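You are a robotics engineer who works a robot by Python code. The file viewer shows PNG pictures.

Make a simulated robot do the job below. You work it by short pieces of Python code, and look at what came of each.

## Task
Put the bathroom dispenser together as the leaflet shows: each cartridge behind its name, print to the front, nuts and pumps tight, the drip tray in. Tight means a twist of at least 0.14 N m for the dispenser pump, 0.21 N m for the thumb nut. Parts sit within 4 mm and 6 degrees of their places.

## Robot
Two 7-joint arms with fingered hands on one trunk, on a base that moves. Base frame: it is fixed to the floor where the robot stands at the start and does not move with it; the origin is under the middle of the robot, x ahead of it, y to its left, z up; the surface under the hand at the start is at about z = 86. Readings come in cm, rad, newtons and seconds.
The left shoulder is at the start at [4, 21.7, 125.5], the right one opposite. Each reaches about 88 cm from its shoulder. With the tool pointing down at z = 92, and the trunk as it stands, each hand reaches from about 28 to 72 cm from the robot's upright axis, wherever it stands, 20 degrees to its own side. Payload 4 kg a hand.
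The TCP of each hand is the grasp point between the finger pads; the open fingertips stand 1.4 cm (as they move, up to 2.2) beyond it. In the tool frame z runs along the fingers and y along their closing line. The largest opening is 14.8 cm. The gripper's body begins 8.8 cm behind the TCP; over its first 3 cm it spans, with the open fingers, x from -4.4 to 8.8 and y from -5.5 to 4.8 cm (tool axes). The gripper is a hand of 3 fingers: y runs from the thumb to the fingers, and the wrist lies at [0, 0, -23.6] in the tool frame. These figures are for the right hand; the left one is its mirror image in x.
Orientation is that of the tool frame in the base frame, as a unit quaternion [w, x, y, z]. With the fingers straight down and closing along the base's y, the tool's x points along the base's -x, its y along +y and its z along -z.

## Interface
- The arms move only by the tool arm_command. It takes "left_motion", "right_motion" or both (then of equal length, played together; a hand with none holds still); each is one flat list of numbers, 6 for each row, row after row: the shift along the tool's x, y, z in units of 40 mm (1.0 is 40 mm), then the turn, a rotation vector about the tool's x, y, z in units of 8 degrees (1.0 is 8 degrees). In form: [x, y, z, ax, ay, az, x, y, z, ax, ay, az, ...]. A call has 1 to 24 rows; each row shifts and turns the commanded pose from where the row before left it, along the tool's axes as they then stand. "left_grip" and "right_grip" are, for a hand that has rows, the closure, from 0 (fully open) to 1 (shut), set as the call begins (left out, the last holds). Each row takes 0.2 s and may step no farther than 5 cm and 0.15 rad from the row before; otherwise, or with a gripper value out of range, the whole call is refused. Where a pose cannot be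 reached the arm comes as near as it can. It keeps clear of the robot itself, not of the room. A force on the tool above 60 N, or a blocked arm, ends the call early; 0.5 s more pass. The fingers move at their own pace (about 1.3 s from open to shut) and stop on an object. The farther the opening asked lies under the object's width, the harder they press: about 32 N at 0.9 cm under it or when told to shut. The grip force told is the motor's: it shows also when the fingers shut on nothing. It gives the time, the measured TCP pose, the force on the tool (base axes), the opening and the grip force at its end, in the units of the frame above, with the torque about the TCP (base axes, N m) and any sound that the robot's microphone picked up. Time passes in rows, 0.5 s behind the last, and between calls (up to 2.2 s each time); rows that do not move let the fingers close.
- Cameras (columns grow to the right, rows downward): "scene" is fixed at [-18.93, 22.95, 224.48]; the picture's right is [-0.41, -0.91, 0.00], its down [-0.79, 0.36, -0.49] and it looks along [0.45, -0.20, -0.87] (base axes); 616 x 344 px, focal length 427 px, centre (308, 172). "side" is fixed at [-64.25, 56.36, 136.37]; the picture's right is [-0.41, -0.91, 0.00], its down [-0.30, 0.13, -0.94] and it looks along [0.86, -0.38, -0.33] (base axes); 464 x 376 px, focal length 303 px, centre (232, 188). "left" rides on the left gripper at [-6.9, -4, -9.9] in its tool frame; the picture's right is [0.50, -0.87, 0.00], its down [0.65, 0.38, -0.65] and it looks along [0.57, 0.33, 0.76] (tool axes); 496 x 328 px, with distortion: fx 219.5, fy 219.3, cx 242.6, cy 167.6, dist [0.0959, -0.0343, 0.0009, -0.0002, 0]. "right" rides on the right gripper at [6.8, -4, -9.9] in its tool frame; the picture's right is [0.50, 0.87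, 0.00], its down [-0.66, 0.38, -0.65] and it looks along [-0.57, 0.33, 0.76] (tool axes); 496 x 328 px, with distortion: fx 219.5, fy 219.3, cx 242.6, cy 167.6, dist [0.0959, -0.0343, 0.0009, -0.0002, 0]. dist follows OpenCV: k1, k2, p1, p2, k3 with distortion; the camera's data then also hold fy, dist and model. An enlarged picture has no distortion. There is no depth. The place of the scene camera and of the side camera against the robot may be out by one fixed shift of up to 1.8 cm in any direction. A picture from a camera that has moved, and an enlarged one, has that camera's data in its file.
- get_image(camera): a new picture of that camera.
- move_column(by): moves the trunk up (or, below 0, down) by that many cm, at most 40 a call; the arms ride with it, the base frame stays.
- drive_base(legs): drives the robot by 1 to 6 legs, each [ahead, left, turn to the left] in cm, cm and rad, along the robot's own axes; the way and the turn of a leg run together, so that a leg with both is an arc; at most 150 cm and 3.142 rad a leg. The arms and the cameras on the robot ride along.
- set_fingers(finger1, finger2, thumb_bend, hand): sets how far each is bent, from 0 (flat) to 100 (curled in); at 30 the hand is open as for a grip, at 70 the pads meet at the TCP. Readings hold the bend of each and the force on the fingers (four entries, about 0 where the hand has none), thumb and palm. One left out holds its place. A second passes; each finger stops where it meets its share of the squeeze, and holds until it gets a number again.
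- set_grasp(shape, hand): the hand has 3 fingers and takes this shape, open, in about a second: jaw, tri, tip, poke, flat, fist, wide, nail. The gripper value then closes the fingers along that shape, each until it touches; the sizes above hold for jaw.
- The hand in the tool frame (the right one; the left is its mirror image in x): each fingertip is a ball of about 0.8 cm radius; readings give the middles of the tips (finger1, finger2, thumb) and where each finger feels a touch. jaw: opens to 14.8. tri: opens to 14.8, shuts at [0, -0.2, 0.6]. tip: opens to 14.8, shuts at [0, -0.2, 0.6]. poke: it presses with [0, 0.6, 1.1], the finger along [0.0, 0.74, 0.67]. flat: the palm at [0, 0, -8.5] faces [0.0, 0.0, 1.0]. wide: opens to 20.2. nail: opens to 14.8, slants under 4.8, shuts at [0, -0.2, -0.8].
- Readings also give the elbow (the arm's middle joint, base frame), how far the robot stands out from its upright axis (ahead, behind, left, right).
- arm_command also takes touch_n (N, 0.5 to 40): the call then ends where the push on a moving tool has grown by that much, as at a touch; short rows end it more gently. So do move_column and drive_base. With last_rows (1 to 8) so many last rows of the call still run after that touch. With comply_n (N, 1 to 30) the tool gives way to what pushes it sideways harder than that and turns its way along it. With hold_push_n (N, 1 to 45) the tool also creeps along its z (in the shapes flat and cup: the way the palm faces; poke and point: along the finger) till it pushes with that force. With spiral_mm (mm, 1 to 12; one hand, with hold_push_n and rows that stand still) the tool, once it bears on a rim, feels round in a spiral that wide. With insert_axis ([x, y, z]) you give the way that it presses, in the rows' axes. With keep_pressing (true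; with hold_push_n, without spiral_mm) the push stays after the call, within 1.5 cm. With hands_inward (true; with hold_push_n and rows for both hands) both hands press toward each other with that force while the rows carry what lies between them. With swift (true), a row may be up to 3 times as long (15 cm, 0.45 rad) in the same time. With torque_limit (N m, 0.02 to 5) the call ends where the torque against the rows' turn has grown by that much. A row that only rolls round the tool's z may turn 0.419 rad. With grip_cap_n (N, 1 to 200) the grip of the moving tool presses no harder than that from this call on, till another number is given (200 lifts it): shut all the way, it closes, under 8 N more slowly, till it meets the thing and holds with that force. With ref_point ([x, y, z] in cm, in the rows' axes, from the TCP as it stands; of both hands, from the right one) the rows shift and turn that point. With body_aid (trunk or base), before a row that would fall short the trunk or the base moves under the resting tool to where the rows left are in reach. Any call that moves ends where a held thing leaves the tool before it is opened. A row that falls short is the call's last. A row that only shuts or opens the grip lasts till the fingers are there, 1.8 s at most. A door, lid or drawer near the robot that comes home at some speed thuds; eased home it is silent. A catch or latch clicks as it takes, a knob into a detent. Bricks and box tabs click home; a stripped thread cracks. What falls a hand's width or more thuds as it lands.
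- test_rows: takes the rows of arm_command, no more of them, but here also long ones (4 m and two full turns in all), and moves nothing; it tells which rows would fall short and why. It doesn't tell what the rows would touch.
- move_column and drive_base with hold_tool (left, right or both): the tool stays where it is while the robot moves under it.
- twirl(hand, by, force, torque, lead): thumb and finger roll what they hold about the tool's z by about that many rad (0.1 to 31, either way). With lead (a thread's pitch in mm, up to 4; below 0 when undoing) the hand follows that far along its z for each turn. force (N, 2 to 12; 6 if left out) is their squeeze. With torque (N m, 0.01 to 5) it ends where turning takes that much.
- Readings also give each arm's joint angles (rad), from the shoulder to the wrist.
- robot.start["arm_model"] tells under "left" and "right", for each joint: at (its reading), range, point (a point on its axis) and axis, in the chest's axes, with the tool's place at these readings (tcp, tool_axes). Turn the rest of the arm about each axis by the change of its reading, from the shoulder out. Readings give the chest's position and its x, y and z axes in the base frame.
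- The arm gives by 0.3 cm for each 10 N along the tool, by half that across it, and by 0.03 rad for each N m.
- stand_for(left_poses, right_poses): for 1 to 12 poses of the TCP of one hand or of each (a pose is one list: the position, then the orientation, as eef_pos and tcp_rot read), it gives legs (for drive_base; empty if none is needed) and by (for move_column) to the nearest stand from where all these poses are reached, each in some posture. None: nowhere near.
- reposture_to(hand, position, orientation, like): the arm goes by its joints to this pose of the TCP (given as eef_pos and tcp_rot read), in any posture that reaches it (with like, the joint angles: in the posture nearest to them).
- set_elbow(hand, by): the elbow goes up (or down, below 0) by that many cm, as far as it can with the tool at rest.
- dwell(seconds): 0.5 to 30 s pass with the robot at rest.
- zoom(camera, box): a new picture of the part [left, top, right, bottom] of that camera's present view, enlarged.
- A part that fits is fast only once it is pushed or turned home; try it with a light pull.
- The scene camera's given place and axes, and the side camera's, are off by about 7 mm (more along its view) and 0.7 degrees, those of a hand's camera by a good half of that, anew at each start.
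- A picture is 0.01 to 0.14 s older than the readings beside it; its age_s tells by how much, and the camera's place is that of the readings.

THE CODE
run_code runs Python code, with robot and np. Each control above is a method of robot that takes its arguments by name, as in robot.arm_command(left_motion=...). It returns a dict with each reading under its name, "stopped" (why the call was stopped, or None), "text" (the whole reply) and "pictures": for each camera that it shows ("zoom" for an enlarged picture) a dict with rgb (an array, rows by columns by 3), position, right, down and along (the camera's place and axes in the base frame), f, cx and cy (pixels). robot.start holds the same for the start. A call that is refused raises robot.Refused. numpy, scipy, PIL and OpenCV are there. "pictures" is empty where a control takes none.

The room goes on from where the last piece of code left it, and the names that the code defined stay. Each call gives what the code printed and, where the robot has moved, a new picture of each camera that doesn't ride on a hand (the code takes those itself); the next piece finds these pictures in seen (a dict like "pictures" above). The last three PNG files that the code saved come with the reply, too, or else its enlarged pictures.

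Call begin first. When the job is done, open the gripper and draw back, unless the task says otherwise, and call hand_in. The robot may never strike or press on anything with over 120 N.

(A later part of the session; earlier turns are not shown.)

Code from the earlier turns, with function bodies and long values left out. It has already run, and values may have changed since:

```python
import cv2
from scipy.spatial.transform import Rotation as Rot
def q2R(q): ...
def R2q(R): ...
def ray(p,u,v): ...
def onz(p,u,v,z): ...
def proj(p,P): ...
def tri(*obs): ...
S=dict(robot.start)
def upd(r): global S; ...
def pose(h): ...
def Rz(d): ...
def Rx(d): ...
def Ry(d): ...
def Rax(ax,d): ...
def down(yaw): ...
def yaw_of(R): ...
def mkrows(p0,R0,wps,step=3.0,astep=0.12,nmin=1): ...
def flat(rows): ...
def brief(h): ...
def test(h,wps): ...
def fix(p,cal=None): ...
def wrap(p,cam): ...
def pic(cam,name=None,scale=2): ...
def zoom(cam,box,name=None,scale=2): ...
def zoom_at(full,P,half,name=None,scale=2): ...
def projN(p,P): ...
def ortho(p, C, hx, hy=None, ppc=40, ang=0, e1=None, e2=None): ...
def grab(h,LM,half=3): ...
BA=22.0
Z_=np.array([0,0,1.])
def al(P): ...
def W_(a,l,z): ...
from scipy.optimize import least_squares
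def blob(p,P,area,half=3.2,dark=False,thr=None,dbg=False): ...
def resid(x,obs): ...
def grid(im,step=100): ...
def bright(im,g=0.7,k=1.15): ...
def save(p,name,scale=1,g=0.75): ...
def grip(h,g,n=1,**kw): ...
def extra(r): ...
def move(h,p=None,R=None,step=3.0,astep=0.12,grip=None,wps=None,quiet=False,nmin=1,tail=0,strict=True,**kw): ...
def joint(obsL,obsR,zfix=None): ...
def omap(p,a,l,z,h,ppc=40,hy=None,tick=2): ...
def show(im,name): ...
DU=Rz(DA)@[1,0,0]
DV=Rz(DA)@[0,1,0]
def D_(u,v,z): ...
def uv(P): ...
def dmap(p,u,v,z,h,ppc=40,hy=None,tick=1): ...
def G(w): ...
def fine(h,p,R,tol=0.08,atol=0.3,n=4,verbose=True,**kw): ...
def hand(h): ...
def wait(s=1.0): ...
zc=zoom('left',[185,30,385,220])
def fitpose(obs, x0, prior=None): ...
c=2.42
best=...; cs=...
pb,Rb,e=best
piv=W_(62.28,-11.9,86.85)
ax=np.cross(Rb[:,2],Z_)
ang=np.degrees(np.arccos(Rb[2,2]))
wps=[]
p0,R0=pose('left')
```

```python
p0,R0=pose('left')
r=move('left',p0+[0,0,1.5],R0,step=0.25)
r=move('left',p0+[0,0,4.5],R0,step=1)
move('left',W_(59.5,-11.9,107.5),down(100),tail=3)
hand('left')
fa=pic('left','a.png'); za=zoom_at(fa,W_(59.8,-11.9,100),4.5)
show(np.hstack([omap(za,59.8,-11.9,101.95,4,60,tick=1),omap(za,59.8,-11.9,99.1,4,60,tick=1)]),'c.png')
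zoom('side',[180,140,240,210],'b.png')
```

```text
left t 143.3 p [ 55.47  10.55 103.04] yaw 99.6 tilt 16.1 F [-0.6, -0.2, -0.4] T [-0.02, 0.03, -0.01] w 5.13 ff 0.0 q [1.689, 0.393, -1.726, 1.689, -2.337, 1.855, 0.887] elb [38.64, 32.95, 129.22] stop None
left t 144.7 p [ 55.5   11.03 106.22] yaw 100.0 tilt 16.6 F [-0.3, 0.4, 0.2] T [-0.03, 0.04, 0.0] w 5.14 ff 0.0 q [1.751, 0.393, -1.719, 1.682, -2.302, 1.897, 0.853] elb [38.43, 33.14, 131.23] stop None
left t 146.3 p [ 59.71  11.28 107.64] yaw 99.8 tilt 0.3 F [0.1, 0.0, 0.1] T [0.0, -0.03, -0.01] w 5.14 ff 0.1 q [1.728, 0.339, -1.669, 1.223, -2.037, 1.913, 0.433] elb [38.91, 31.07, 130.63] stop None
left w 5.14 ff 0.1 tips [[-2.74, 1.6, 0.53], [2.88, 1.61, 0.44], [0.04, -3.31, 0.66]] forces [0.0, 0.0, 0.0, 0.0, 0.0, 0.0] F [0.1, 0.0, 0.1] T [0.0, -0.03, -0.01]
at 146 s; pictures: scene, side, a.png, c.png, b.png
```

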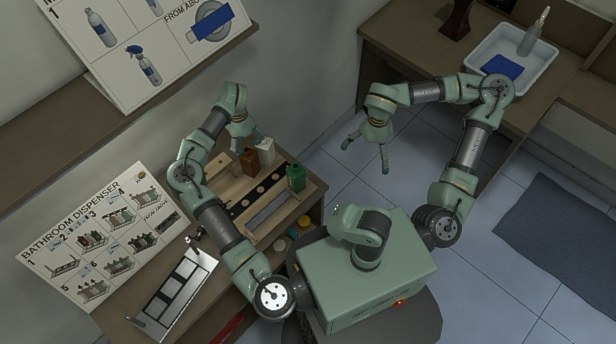

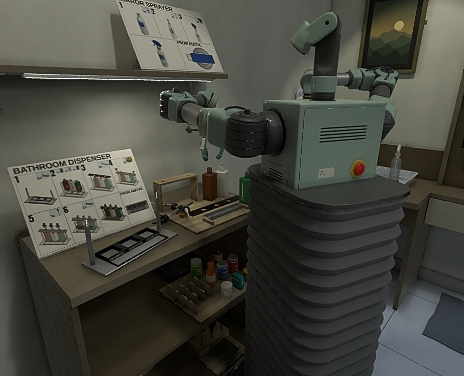

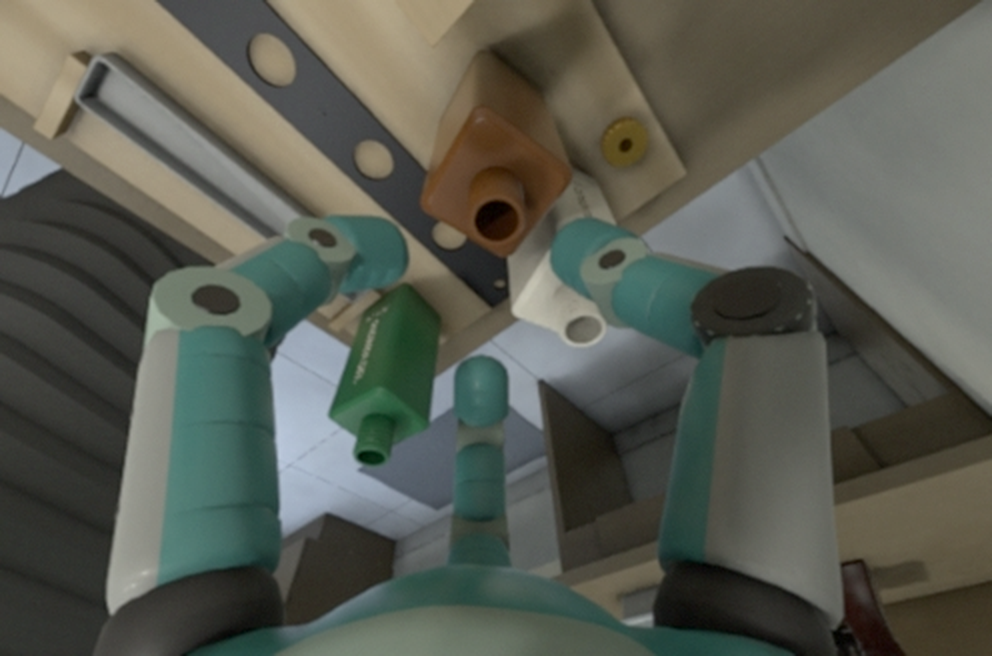

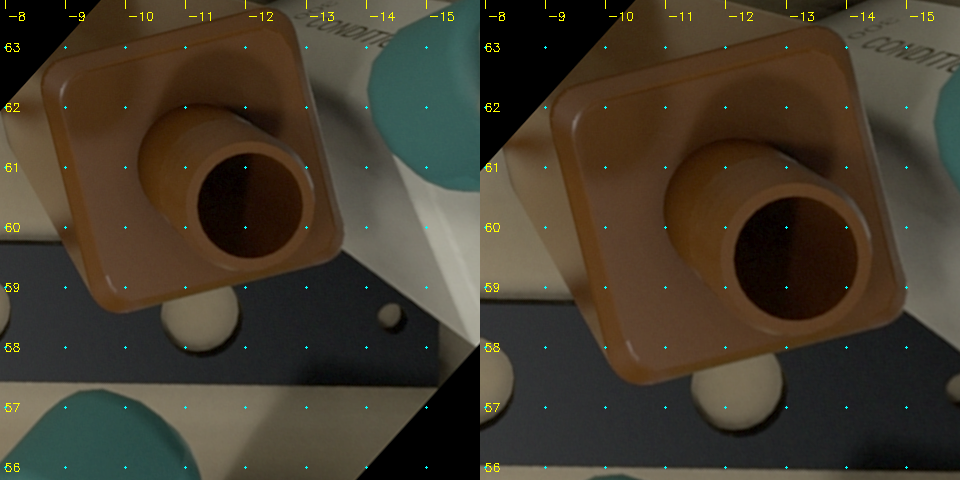

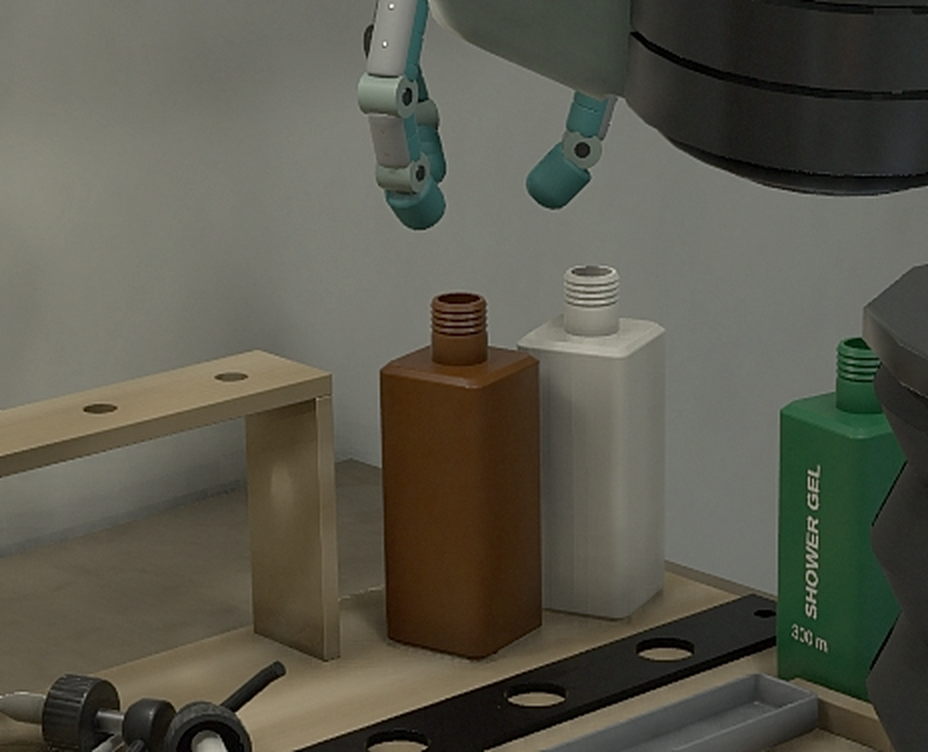

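```python
Xb=W_(60.37,-12.07,101.95)
move('left',Xb+[0,0,2.2],down(100),grip=G(4.2),step=1.0,tail=2)
fine('left',Xb+[0,0,2.2],down(100),tol=0.12,atol=0.5)
hand('left')
fa=pic('left'); za=zoom_at(fa,Xb-[0,0,1],4)
show(omap(za,*al(Xb),3,80,tick=1),'c.png')
zoom('side',[180,140,240,210],'b.png')
```

```text
left t 147.8 p [ 60.47  11.44 104.  ] yaw 99.8 tilt 0.0 F [-0.4, -0.3, -0.3] T [-0.04, 0.01, 0.02] w 4.28 ff 0.0 q [1.667, 0.326, -1.676, 1.183, -2.051, 1.857, 0.435] elb [39.32, 30.46, 128.44] stop None
fine 1 err [ 0.084 -0.004  0.06 ] ang 0.42 F [0.0, 0.5, -0.2]
left w 4.25 ff 0.1 tips [[-2.5, 1.55, 0.57], [2.44, 1.41, 0.59], [0.05, -2.83, 0.6]] forces [0.1, 0.0, 0.1, 0.1, 0.0, 0.0] F [0.0, 0.5, -0.2] T [-0.02, 0.01, 0.0]
at 148 s; pictures: scene, side, c.png, b.png
```

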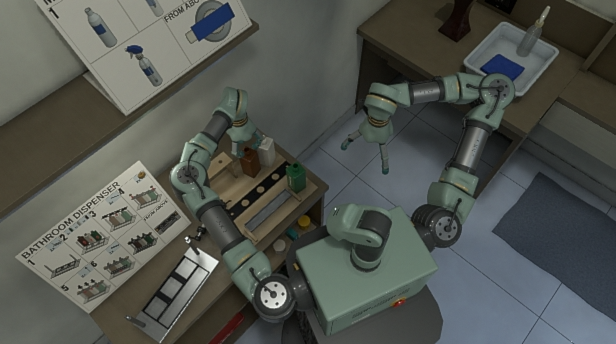

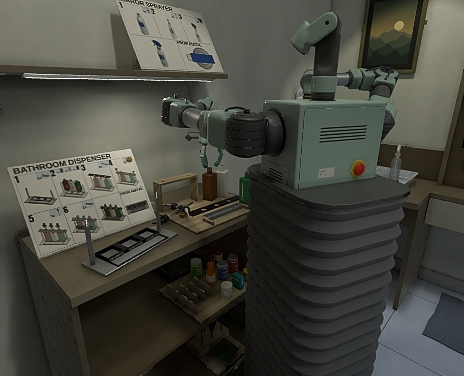

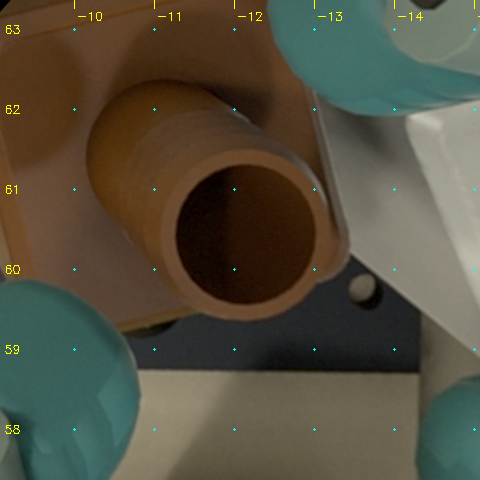

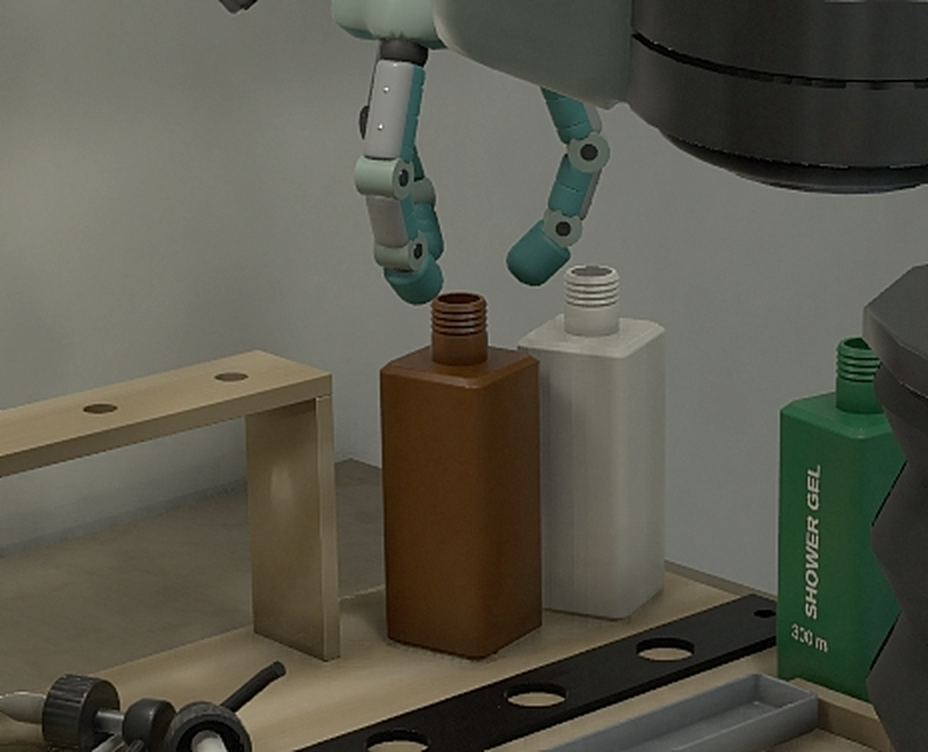

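```python
def neck_center(p,X):
    # centre of the neck's opening at height X[2], by ring template
    ppc=50; im,back=ortho(p,X,3.0,ppc=ppc,ang=BA); g=cv2.GaussianBlur(im.astype(np.float32).mean(2),(0,0),1.2)
    gx=cv2.Sobel(g,cv2.CV_32F,1,0); gy=cv2.Sobel(g,cv2.CV_32F,0,1)
    n=int(1.0*ppc); yy,xx=np.mgrid[-n:n+1,-n:n+1]; rr=np.hypot(xx,yy)+1e-6
    w=np.exp(-((rr-0.885*ppc)/1.5)**2); m=np.hypot(gx,gy)+3
    sc=cv2.filter2D(gx/m,-1,(w*xx/rr).astype(np.float32))+cv2.filter2D(gy/m,-1,(w*yy/rr).astype(np.float32))
    y,x=np.unravel_index(sc.argmax(),sc.shape); return back(x,y),sc.max()/w.sum()
Xb,s_=neck_center(za,Xb); print(al(Xb),s_)
r=move('left',Xb+[0,0,-0.7],down(100),step=0.5,touch_n=3,tail=1)
fa=pic('left'); za=zoom_at(fa,Xb-[0,0,1],4,'a.png'); X2,s_=neck_center(za,Xb); print(al(X2),s_)
hand('left')
if not r['stopped'] and np.linalg.norm(X2-Xb)<0.3:
    fine('left',Xb+[0,0,-0.7],down(100),tol=0.12,atol=0.5)
    r=grip('left',1.0,n=2,grip_cap_n=16); print(extra(r)); hand('left'); brief('left')
    fa=pic('left','b.png')
zoom('side',[180,140,240,210],'c.png')
```

```text
[ 60.45 -12.13 101.95] 0.9352999086099615
left t 150.0 p [ 60.51  11.47 101.23] yaw 99.8 tilt 0.1 F [-0.1, 0.2, 0.3] T [0.01, 0.0, -0.01] w 4.25 ff 0.1 q [1.62, 0.325, -1.677, 1.185, -2.065, 1.815, 0.459] elb [39.4, 30.48, 126.76] stop None
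[ 60.39 -11.91 101.95] 0.919717188787396
left w 4.25 ff 0.1 tips [[-2.5, 1.55, 0.57], [2.44, 1.41, 0.59], [0.05, -2.83, 0.6]] forces [0.0, 0.0, 0.1, 0.0, 0.1, 0.0] F [-0.1, 0.2, 0.3] T [0.01, 0.0, -0.01]
fine 0 err [-0.082  0.072 -0.02 ] ang 0.22 F [-0.1, 0.2, 0.3]
[]
left w 2.04 ff 11.0 tips [[-1.53, 0.97, 0.55], [1.4, 0.85, 0.52], [0.01, -1.67, 0.52]] forces [8.6, 9.4, 0.1, 0.1, 9.7, 0.1] F [0.7, -0.4, -0.1] T [0.01, 0.0, 0.01]
left t 151.7 p [ 60.51  11.48 101.2 ] yaw 99.8 tilt 0.2 F [0.7, -0.4, -0.1] T [0.01, 0.0, 0.01] w 2.04 ff 11.0 q [1.62, 0.325, -1.677, 1.185, -2.065, 1.813, 0.459] elb [39.57, 30.43, 126.78] stop None
at 152 s; pictures: scene, side, a.png, b.png, c.png
```

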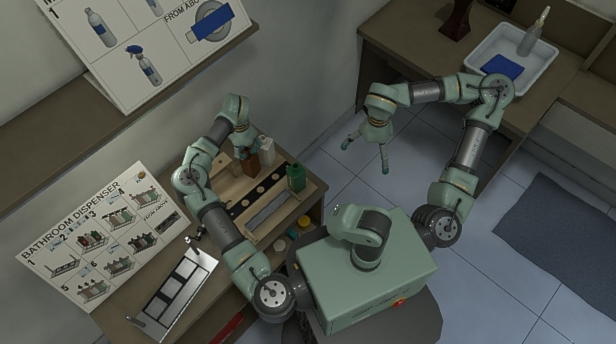

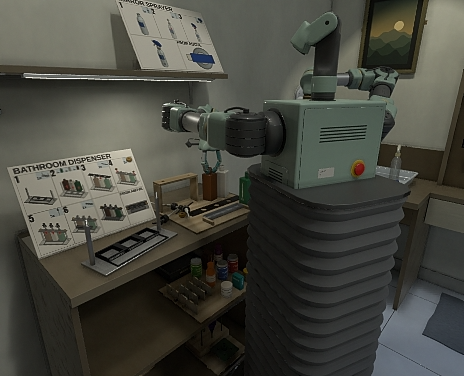

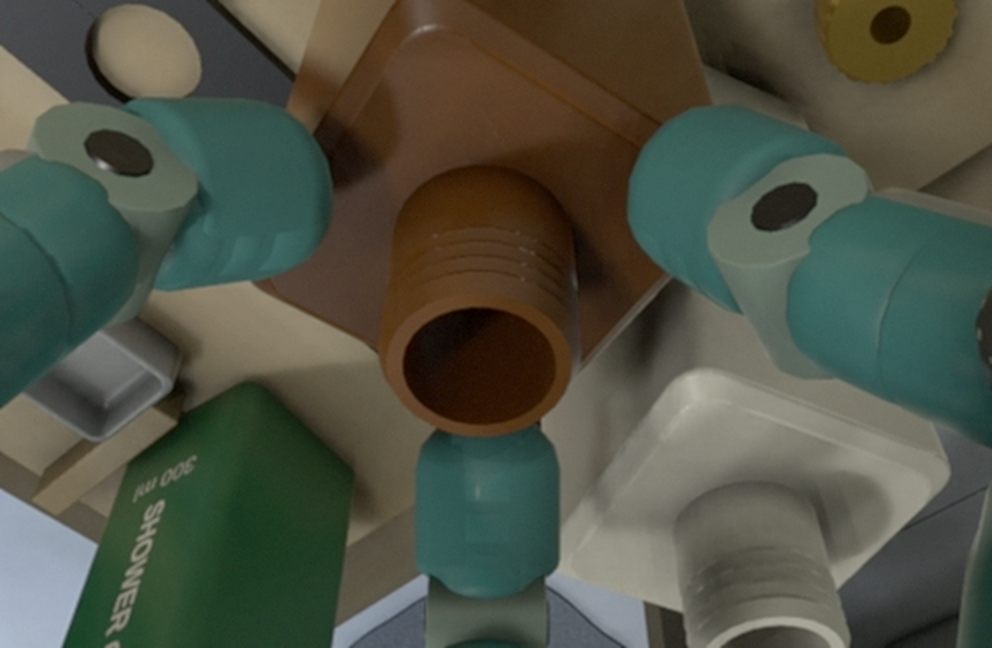

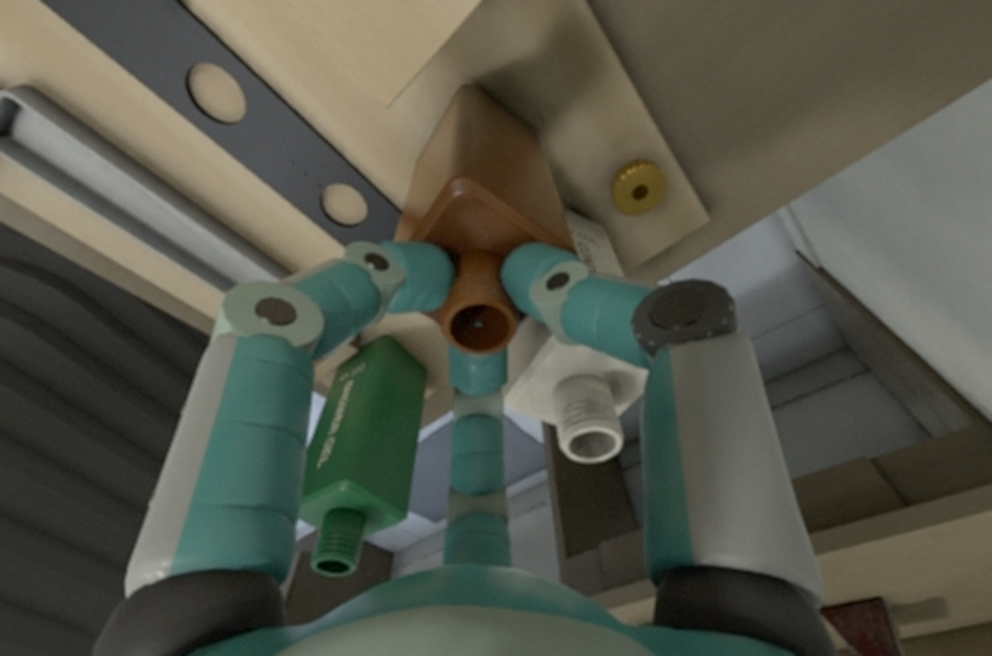

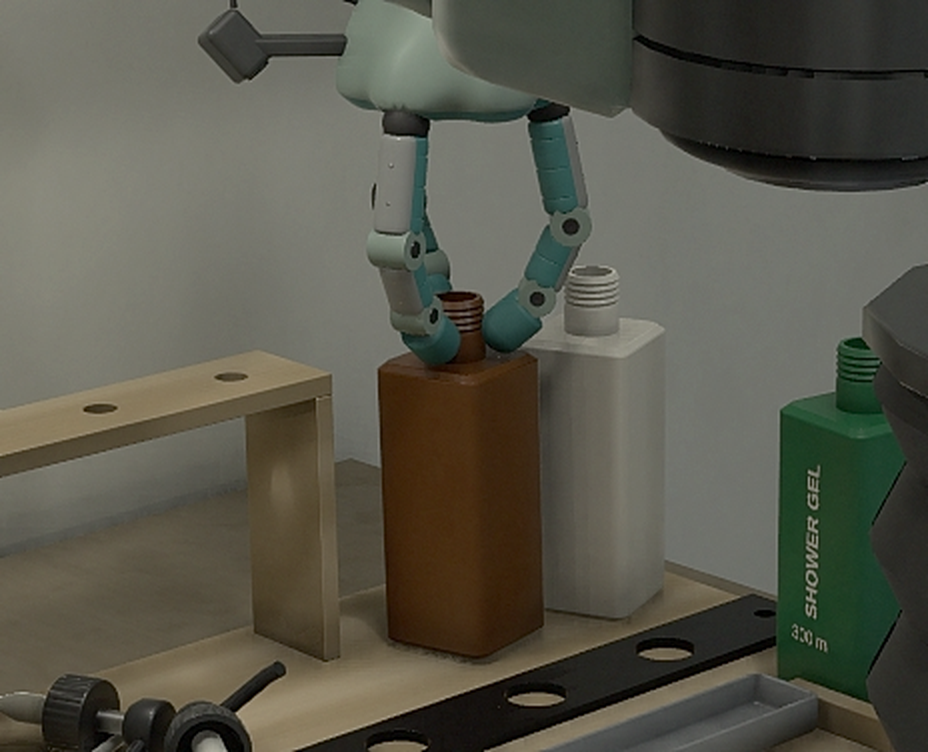

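```python
p0,R0=pose('left')
move('left',p0+[0,0,4],down(100),step=1.0)
hand('left')
wps=[(W_(50,-8,107),down(100)),(W_(48,-5,119),down(90))]
move('left',wps=wps,step=2.5)
t=test('left',[(D_(-3,-5,119),down(30)),(D_(0,7.4,119),down(7.6)),(D_(0,7.4,104),down(7.6))]); print(t['text'])
move('left',D_(-3,-5,119),down(30),step=2.5)
move('left',D_(0,7.4,119),down(7.6),step=2.5)
move('left',D_(0,7.4,106),down(7.6),step=2,tail=3)
hand('left')
fa=pic('left','a.png'); za=zoom_at(fa,D_(0,7.4,93),7,'b.png')
zs=zoom('side',[70,190,170,280],'c.png')
```

```text
left t 153.0 p [ 60.63  11.51 105.3 ] yaw 99.8 tilt 0.2 F [0.3, 0.0, -0.9] T [-0.01, 0.02, -0.01] w 2.06 ff 11.1 q [1.693, 0.323, -1.682, 1.175, -2.035, 1.876, 0.419] elb [39.28, 30.28, 129.58] stop None
left w 2.06 ff 11.1 tips [[-1.53, 0.97, 0.55], [1.4, 0.85, 0.52], [0.01, -1.67, 0.52]] forces [8.2, 9.4, 0.1, 0.1, 10.5, 0.1] F [0.3, 0.0, -0.9] T [-0.01, 0.02, -0.01]
left t 155.8 p [ 46.21  13.22 118.7 ] yaw 90.4 tilt 0.5 F [0.2, 0.0, -0.8] T [0.0, -0.01, 0.0] w 2.06 ff 13.2 q [1.953, 0.557, -1.562, 1.789, -1.937, 2.101, 0.545] elb [34.11, 38.38, 137.92] stop None
left hand would fall short: row 8, 9, 10, 11, 12 (row 8: joint 1, 6 at its end (1 is at the shoulder); short by 4.1 cm and 0.122 rad; another posture of the arm reaches the last pose; with body_aid the robot looks for a place from which the rows are in reach)
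left fingertips at the last pose, as now bent (base frame): [[27.8, 57.4, 103.7], [25.0, 57.0, 103.7], [26.7, 54.8, 103.7]]
left t 159.2 p [ 30.99  44.88 119.14] yaw 30.3 tilt 0.3 F [-0.6, 0.0, -0.7] T [-0.04, 0.0, -0.02] w 2.1 ff 14.9 q [2.534, 1.449, -2.0, 2.053, -2.299, 2.628, -1.477] elb [8.81, 57.55, 130.83] stop None
   ! ['left hand out of reach, approached as far as the arm can: row 3 (row 3: joint 1, 6 at its end (1 is at the shoulder); short by 1.8 cm and 0.052 rad)']
left t 160.4 p [ 29.59  48.75 119.14] yaw 22.0 tilt 0.2 F [-0.4, -0.7, 0.0] T [0.02, -0.01, 0.0] w 2.1 ff 15.1 q [2.887, 1.525, -2.313, 1.988, -2.597, 2.894, -1.995] elb [6.92, 58.04, 129.05] stop None
Traceback (most recent call last):
  File "code33", line 9, in <module>
    move('left',D_(0,7.4,119),down(7.6),step=2.5)
    ~~~~^^^^^^^^^^^^^^^^^^^^^^^^^^^^^^^^^^^^^^^^^
  File "code17", line 20, in move
    raise RuntimeError('not reached %.2f cm %.1f deg %s'%(err,ea,r['stopped']))
RuntimeError: not reached 8.39 cm 14.4 deg None
at 160 s; pictures: scene, side
```

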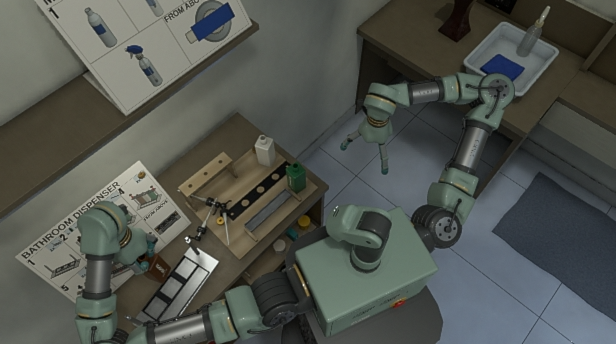

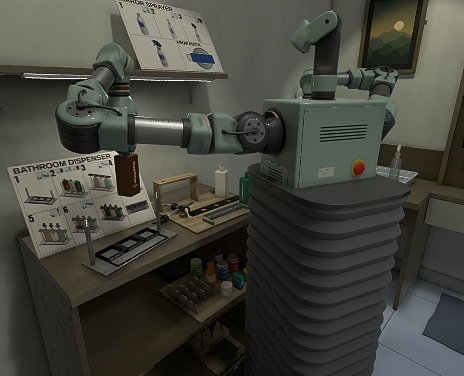

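```python
move('left',D_(-2,-10,118),down(30),step=2.5)
r=upd(robot.drive_base(legs=[[0,0,float(np.radians(30))]],hold_tool='left')); print(extra(r)); brief('left'); brief('right'); print(S['robot x, y, heading'],S['stands out'])
t=test('left',[(D_(0,7.4,118),down(7.6)),(D_(0,7.4,101),down(7.6))]); print(t['text'])
```

```text
left t 162.6 p [ 34.46  41.26 117.9 ] yaw 29.7 tilt 0.3 F [0.3, 0.0, -0.8] T [-0.01, -0.04, 0.01] w 2.08 ff 16.7 q [2.419, 1.333, -1.984, 2.053, -2.079, 2.335, -1.192] elb [12.45, 56.34, 133.09] stop None
[]
left t 167.5 p [ 34.46  41.25 117.94] yaw 30.0 tilt 0.3 F [-0.6, 1.2, -0.7] T [0.0, 0.02, -0.04] w 2.09 ff 16.0 q [2.047, 0.606, -1.782, 1.632, -1.831, 1.977, -1.227] elb [8.0, 50.92, 139.5] stop None
right t 167.5 p [ 42.26  -1.09 115.79] yaw -179.9 tilt 0.3 F [0.3, 0.2, 0.4] T [-0.04, -0.01, 0.05] w 14.69 ff 0.0 q [2.152, 0.887, -1.778, 2.238, -1.733, 1.873, -0.337] elb [46.29, -28.52, 138.66] stop None
[0.17, -0.03, 0.526] [59.9, 27.6, 47.3, 55.0]
every row is in reach
left fingertips at the last pose, as now bent (base frame): [[27.7, 57.5, 100.5], [25.0, 57.0, 100.5], [26.7, 54.8, 100.5]]
at 168 s; pictures: scene, side
```

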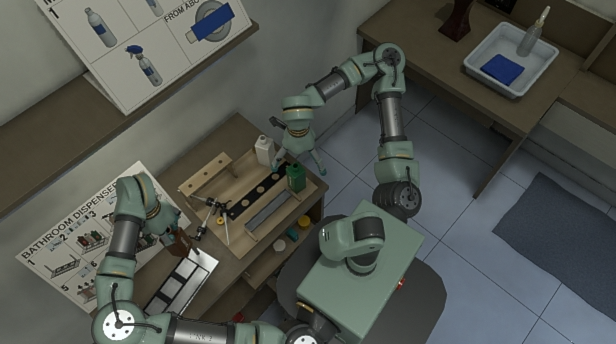

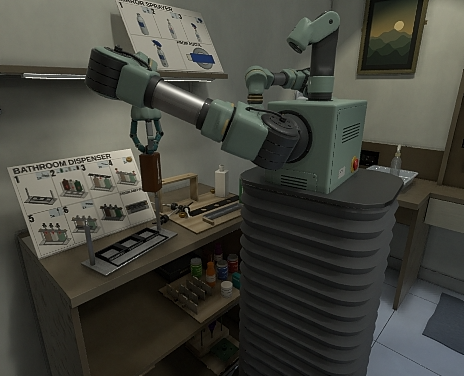

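```python
move('left',D_(0,7.4,118),down(7.6),step=2.5)
move('left',D_(0,7.4,105),down(7.6),step=2,tail=3)
fine('left',D_(0,7.4,105),down(7.6))
hand('left')
fa=pic('left','a.png'); za=zoom_at(fa,D_(0,7.4,93),7,'b.png')
zs=zoom('side',[70,190,170,280],'c.png')
```

```text
left t 169.6 p [ 26.39  56.64 118.04] yaw 7.7 tilt 0.3 F [-0.1, 0.1, -0.6] T [-0.03, 0.03, 0.02] w 2.09 ff 16.0 q [2.169, 0.876, -2.0, 1.506, -1.881, 2.014, -2.068] elb [-1.76, 54.3, 138.9] stop None
left t 172.0 p [ 26.6   56.42 105.16] yaw 7.7 tilt 0.3 F [0.5, 0.3, -0.7] T [-0.01, -0.01, 0.02] w 2.09 ff 15.8 q [1.897, 0.949, -1.955, 1.639, -1.923, 1.73, -1.848] elb [-1.83, 56.57, 132.26] stop None
fine 3 err [ 0.053 -0.128  0.1  ] ang 0.12 F [-0.2, 0.2, 0.2]
left w 2.15 ff 15.3 tips [[-1.36, 0.73, 0.47], [1.38, 0.64, 0.52], [-0.03, -1.71, 0.48]] forces [12.0, 12.4, 0.0, 0.0, 17.8, 0.0] F [-0.2, 0.2, 0.2] T [0.0, 0.0, 0.02]
at 175 s; pictures: scene, side, a.png, b.png, c.png
```

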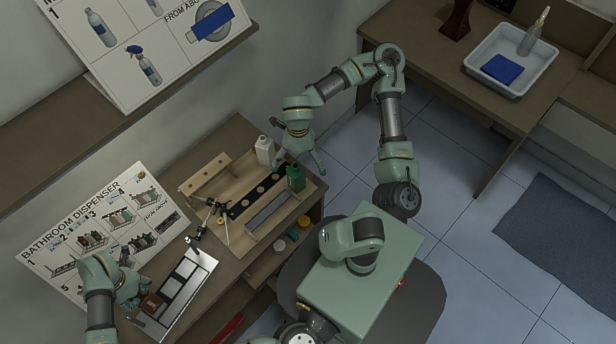

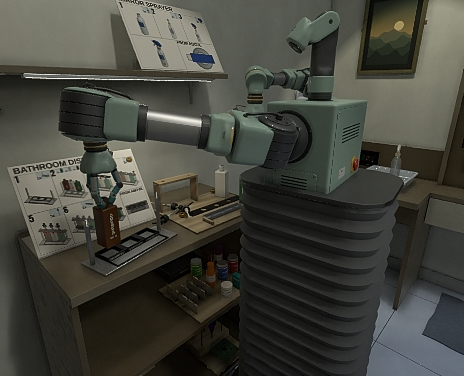

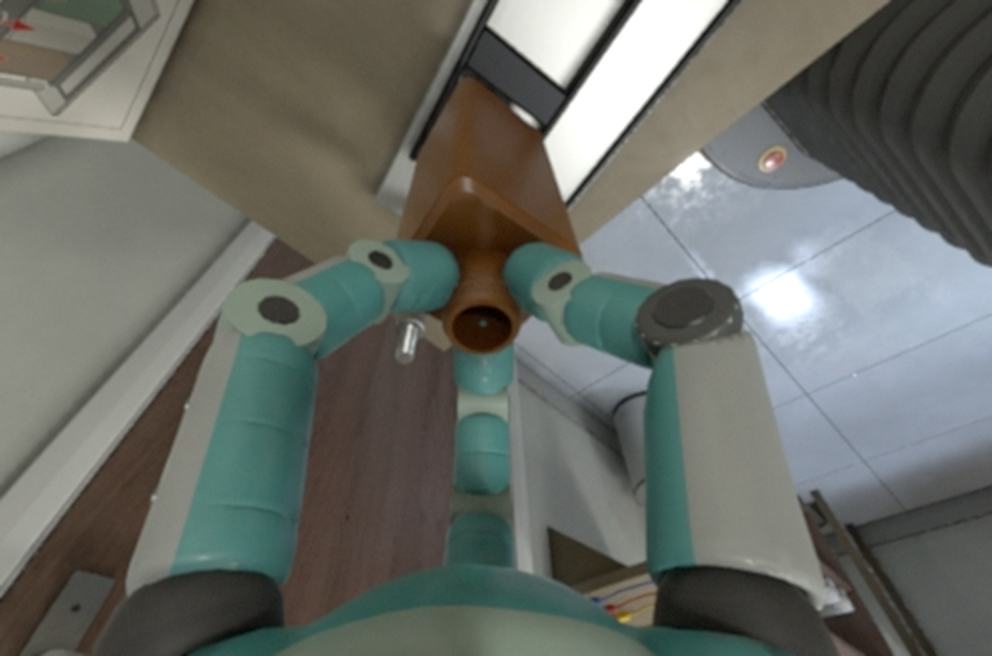

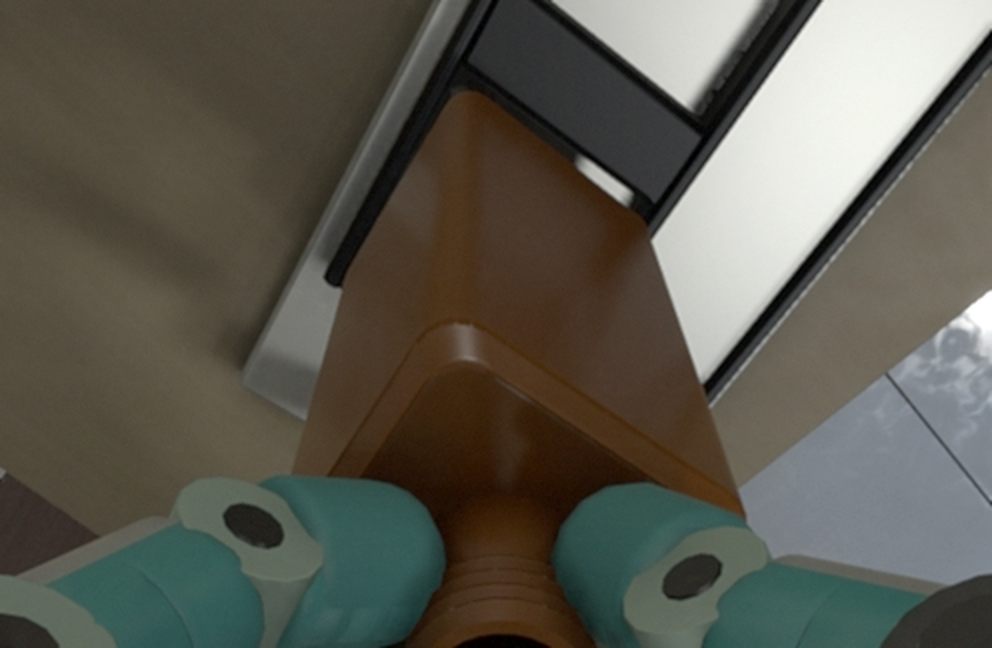

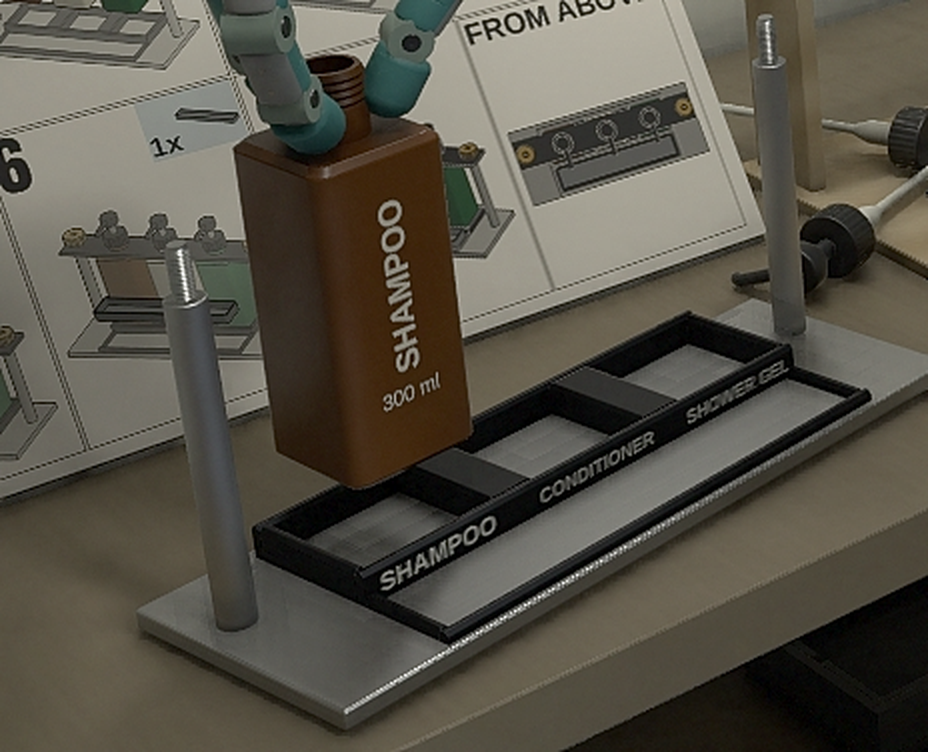

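```python
p0,R0=pose('left'); print(uv(p0))
show(np.hstack([dmap(za,0,7.4,p0[2]-14.35+0.15,4,70),dmap(za,0,7.4,88.0,4,70)]),'a.png')
```

```text
[ -0.028   7.265 105.1  ]
at 175 s; pictures: a.png
```

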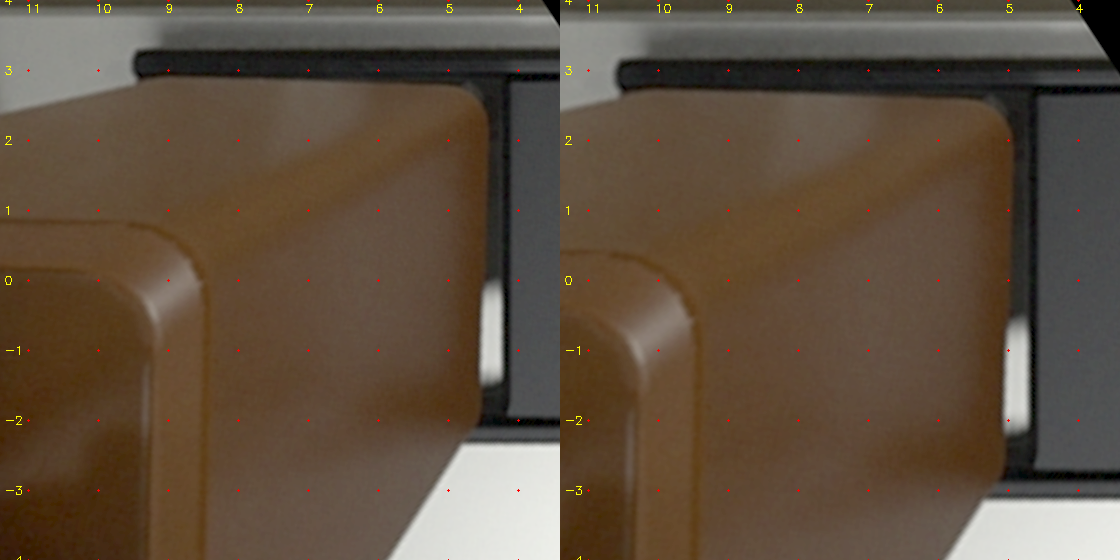

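```python
def align_held(h,foot_uv,dyaw,L=14.35):
    # returns tool-frame foot offset and an orientation that makes the held thing plumb
    p0,R0=pose(h); foot=D_(foot_uv[0],foot_uv[1],p0[2]-L)
    axis=(p0-foot)/np.linalg.norm(p0-foot)
    c=np.cross(axis,Z_); Q=Rot.from_rotvec(c/np.linalg.norm(c)*np.arcsin(np.linalg.norm(c))).as_matrix()
    return Rz(dyaw)@Q@R0
Rh=align_held('left',(0.35,6.99),1.7)
fine('left',D_(0,7.37,103.0),Rh)
fa=pic('left'); za=zoom_at(fa,D_(0,7.4,89),5)
p0,R0=pose('left'); print(uv(p0))
show(np.hstack([dmap(za,0,7.4,p0[2]-14.35+0.15,4,70),dmap(za,0,7.4,88.0,4,70)]),'a.png')
zs=zoom('side',[80,220,150,280],'c.png')
```

```text
fine 2 err [-0.004 -0.073  0.01 ] ang 0.25 F [0.8, 0.8, -0.7]
[ -0.044   7.312 103.01 ]
at 176 s; pictures: scene, side, a.png, c.png
```

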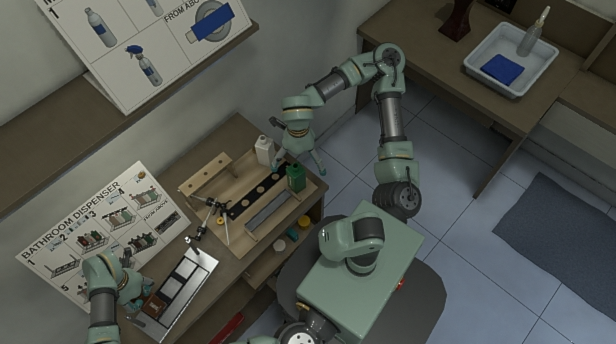

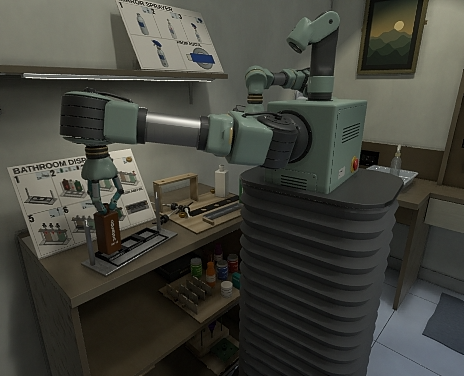

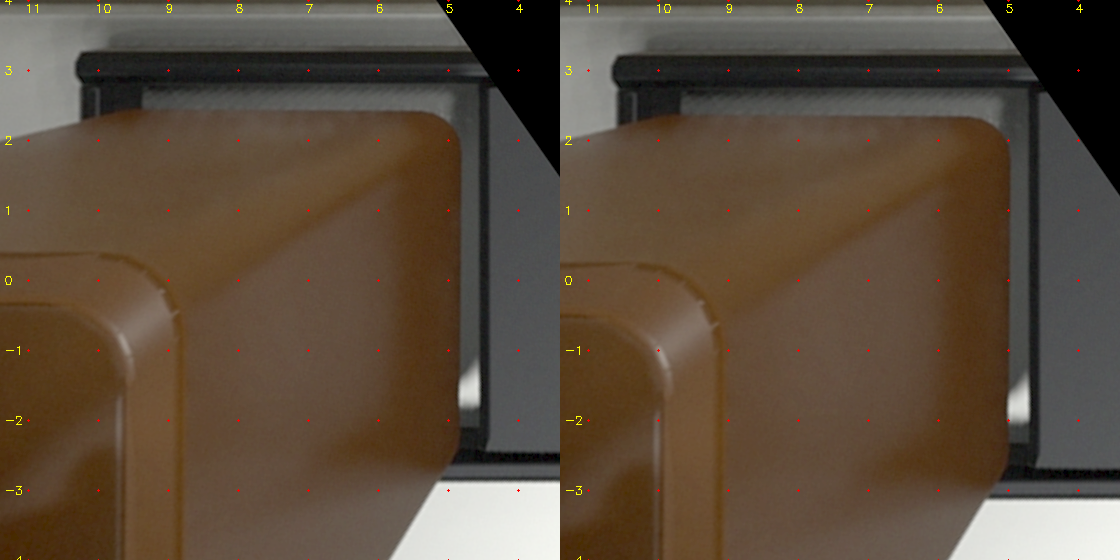

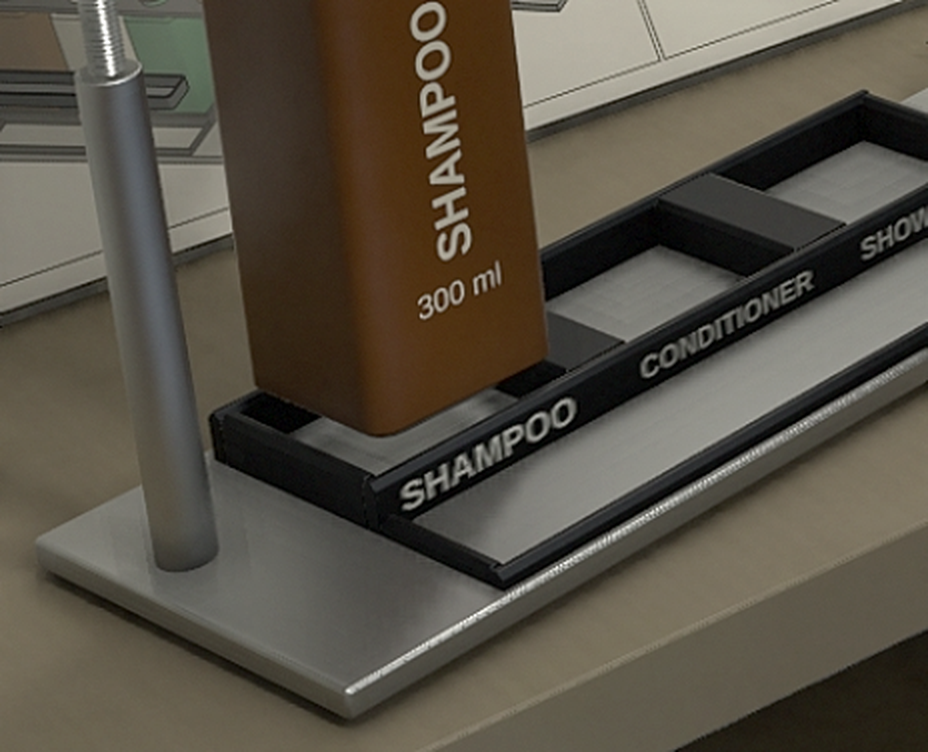

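```python
p0,R0=pose('left')
r=move('left',p0+0.1*DU+0.03*DV+[0,0,-2.4],R0,step=0.25,touch_n=4,tail=1)
print(uv(pose('left')[0])); wait(); hand('left')
zs=zoom('side',[70,190,170,280],'c.png')
```

```text
! ["stopped in row 10 (left hand): the force on the tool changed by as much as was asked; the commanded pose now lies on the row's line, as far along as the tool got"]
left t 178.9 p [ 26.5   56.48 101.31] yaw 9.2 tilt 1.6 F [-0.3, 0.0, 1.3] T [0.01, -0.03, 0.01] w 2.15 ff 16.5 q [1.817, 0.93, -1.962, 1.621, -1.944, 1.677, -1.792] elb [-0.53, 56.43, 130.03] stop stopped in row 10 (left hand): the force on the tool changed by as much as was asked; the commanded pose now lies on the row's line, as far along as the tool got
[ -0.013   7.339 101.31 ]
left w 2.15 ff 15.6 tips [[-1.5, 0.76, 0.53], [1.38, 0.64, 0.52], [-0.03, -1.71, 0.48]] forces [11.7, 12.4, 0.1, 0.0, 17.5, 0.1] F [-0.2, 0.3, 0.0] T [0.02, -0.01, -0.02]
at 180 s; pictures: scene, side, c.png
```

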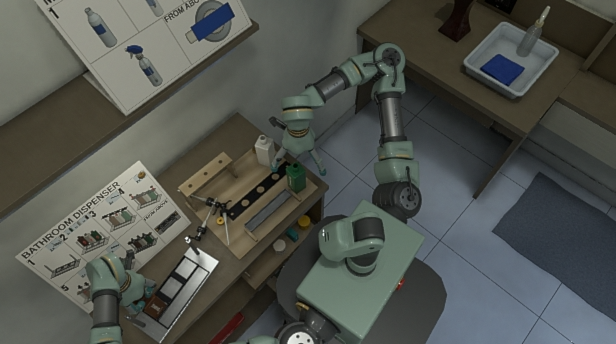

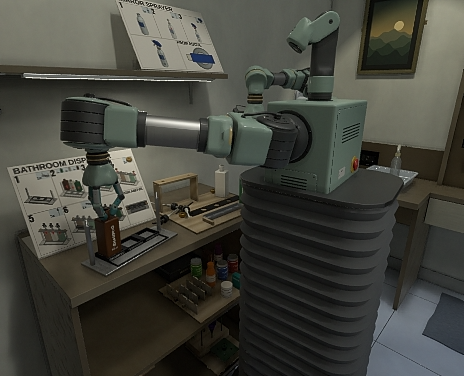

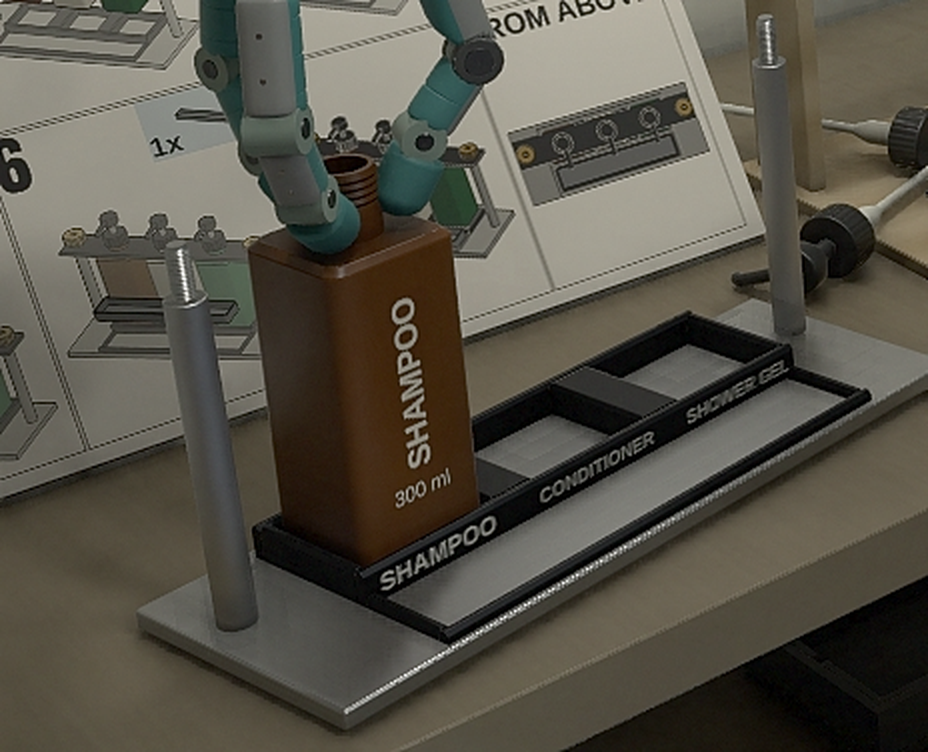

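```python
grip('left',G(4.2),n=2); hand('left')
p0,R0=pose('left')
move('left',p0+[0,0,4],R0,step=1.0)
fa=pic('left'); za=zoom_at(fa,D_(0,7.4,101),4); X,s_=neck_center(za,D_(0,7.4,101.9)); print('brown neck',uv(X),s_)
move('left',D_(-3,-10,113),down(60),astep=0.14)
def turn_to(deg,**kw):
    hd=S['robot x, y, heading'][2]
    r=upd(robot.drive_base(legs=[[0,0,float(np.radians(deg)-hd)]],**kw)); print(extra(r),r['stopped'],S['robot x, y, heading'])
turn_to(0)
brief('left')
Xw=W_(59.66,-19.05,101.85)
t=test('left',[(W_(52,-10,110),down(150)),(Xw+[0,0,5],down(209)),(Xw+[0,0,-0.7],down(209))]); print(t['text'])
if 'every row' in t['text']:
    move('left',W_(52,-10,110),down(150),astep=0.14); move('left',Xw+[0,0,5],down(209),astep=0.14,tail=2)
    fa=pic('left','a.png'); za=zoom_at(fa,Xw-[0,0,2],4.5); X,s_=neck_center(za,Xw); print('white',al(X),s_)
    show(np.hstack([omap(za,*al(Xw)[:2],101.85,4,60,tick=1),omap(za,*al(Xw)[:2],99.1,4,60,tick=1)]),'c.png')
```

```text
left w 4.34 ff 0.1 tips [[-2.52, 1.43, 0.51], [2.47, 1.38, 0.61], [-0.04, -2.94, 0.53]] forces [0.0, 0.1, 0.0, 0.0, 0.0, 0.0] F [-0.2, 0.6, 0.3] T [-0.01, -0.03, -0.01]
left t 182.6 p [ 26.39  56.41 105.34] yaw 9.2 tilt 1.6 F [0.0, 0.7, -0.2] T [-0.01, 0.02, 0.02] w 4.38 ff 0.1 q [1.902, 0.929, -1.965, 1.616, -1.929, 1.766, -1.843] elb [-1.28, 56.18, 132.21] stop None
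brown neck [ -0.042   7.491 101.9  ] 0.9257657499402144
left t 185.5 p [ 33.79  40.76 113.12] yaw 60.3 tilt 0.3 F [-0.5, 0.7, -0.4] T [-0.01, 0.01, 0.02] w 4.38 ff 0.1 q [1.923, 0.646, -1.728, 1.735, -1.913, 1.932, -0.599] elb [8.31, 52.24, 135.46] stop None
[] None [-0.04, -0.22, 0.004]
left t 187.5 p [ 49.58  18.74 112.94] yaw 30.5 tilt 0.3 F [0.0, 1.0, -0.1] T [0.03, -0.04, 0.02] w 4.38 ff 0.0 q [1.923, 0.646, -1.728, 1.735, -1.913, 1.932, -0.599] elb [33.03, 41.31, 136.05] stop None
every row is in reach
left fingertips at the last pose, as now bent (base frame): [[60.9, 2.1, 100.8], [65.3, 4.5, 100.7], [61.0, 7.1, 100.7]]
left t 191.1 p [ 52.06  10.07 110.03] yaw 150.0 tilt 0.2 F [-0.3, 0.9, 0.2] T [-0.03, 0.05, 0.01] w 4.38 ff 0.1 q [1.705, 0.428, -1.503, 1.592, -2.155, 2.086, 1.508] elb [38.37, 34.12, 130.21] stop None
left t 193.3 p [ 62.3    4.61 106.83] yaw -150.7 tilt 0.2 F [0.0, 0.0, 0.1] T [0.01, -0.04, -0.01] w 4.38 ff 0.0 q [1.618, 0.103, -1.457, 0.916, -2.316, 2.082, 2.183] elb [40.47, 22.57, 127.86] stop None
white [ 59.64 -19.29 101.85] 0.8986765289101923
at 193 s; pictures: scene, side, a.png, c.png
```

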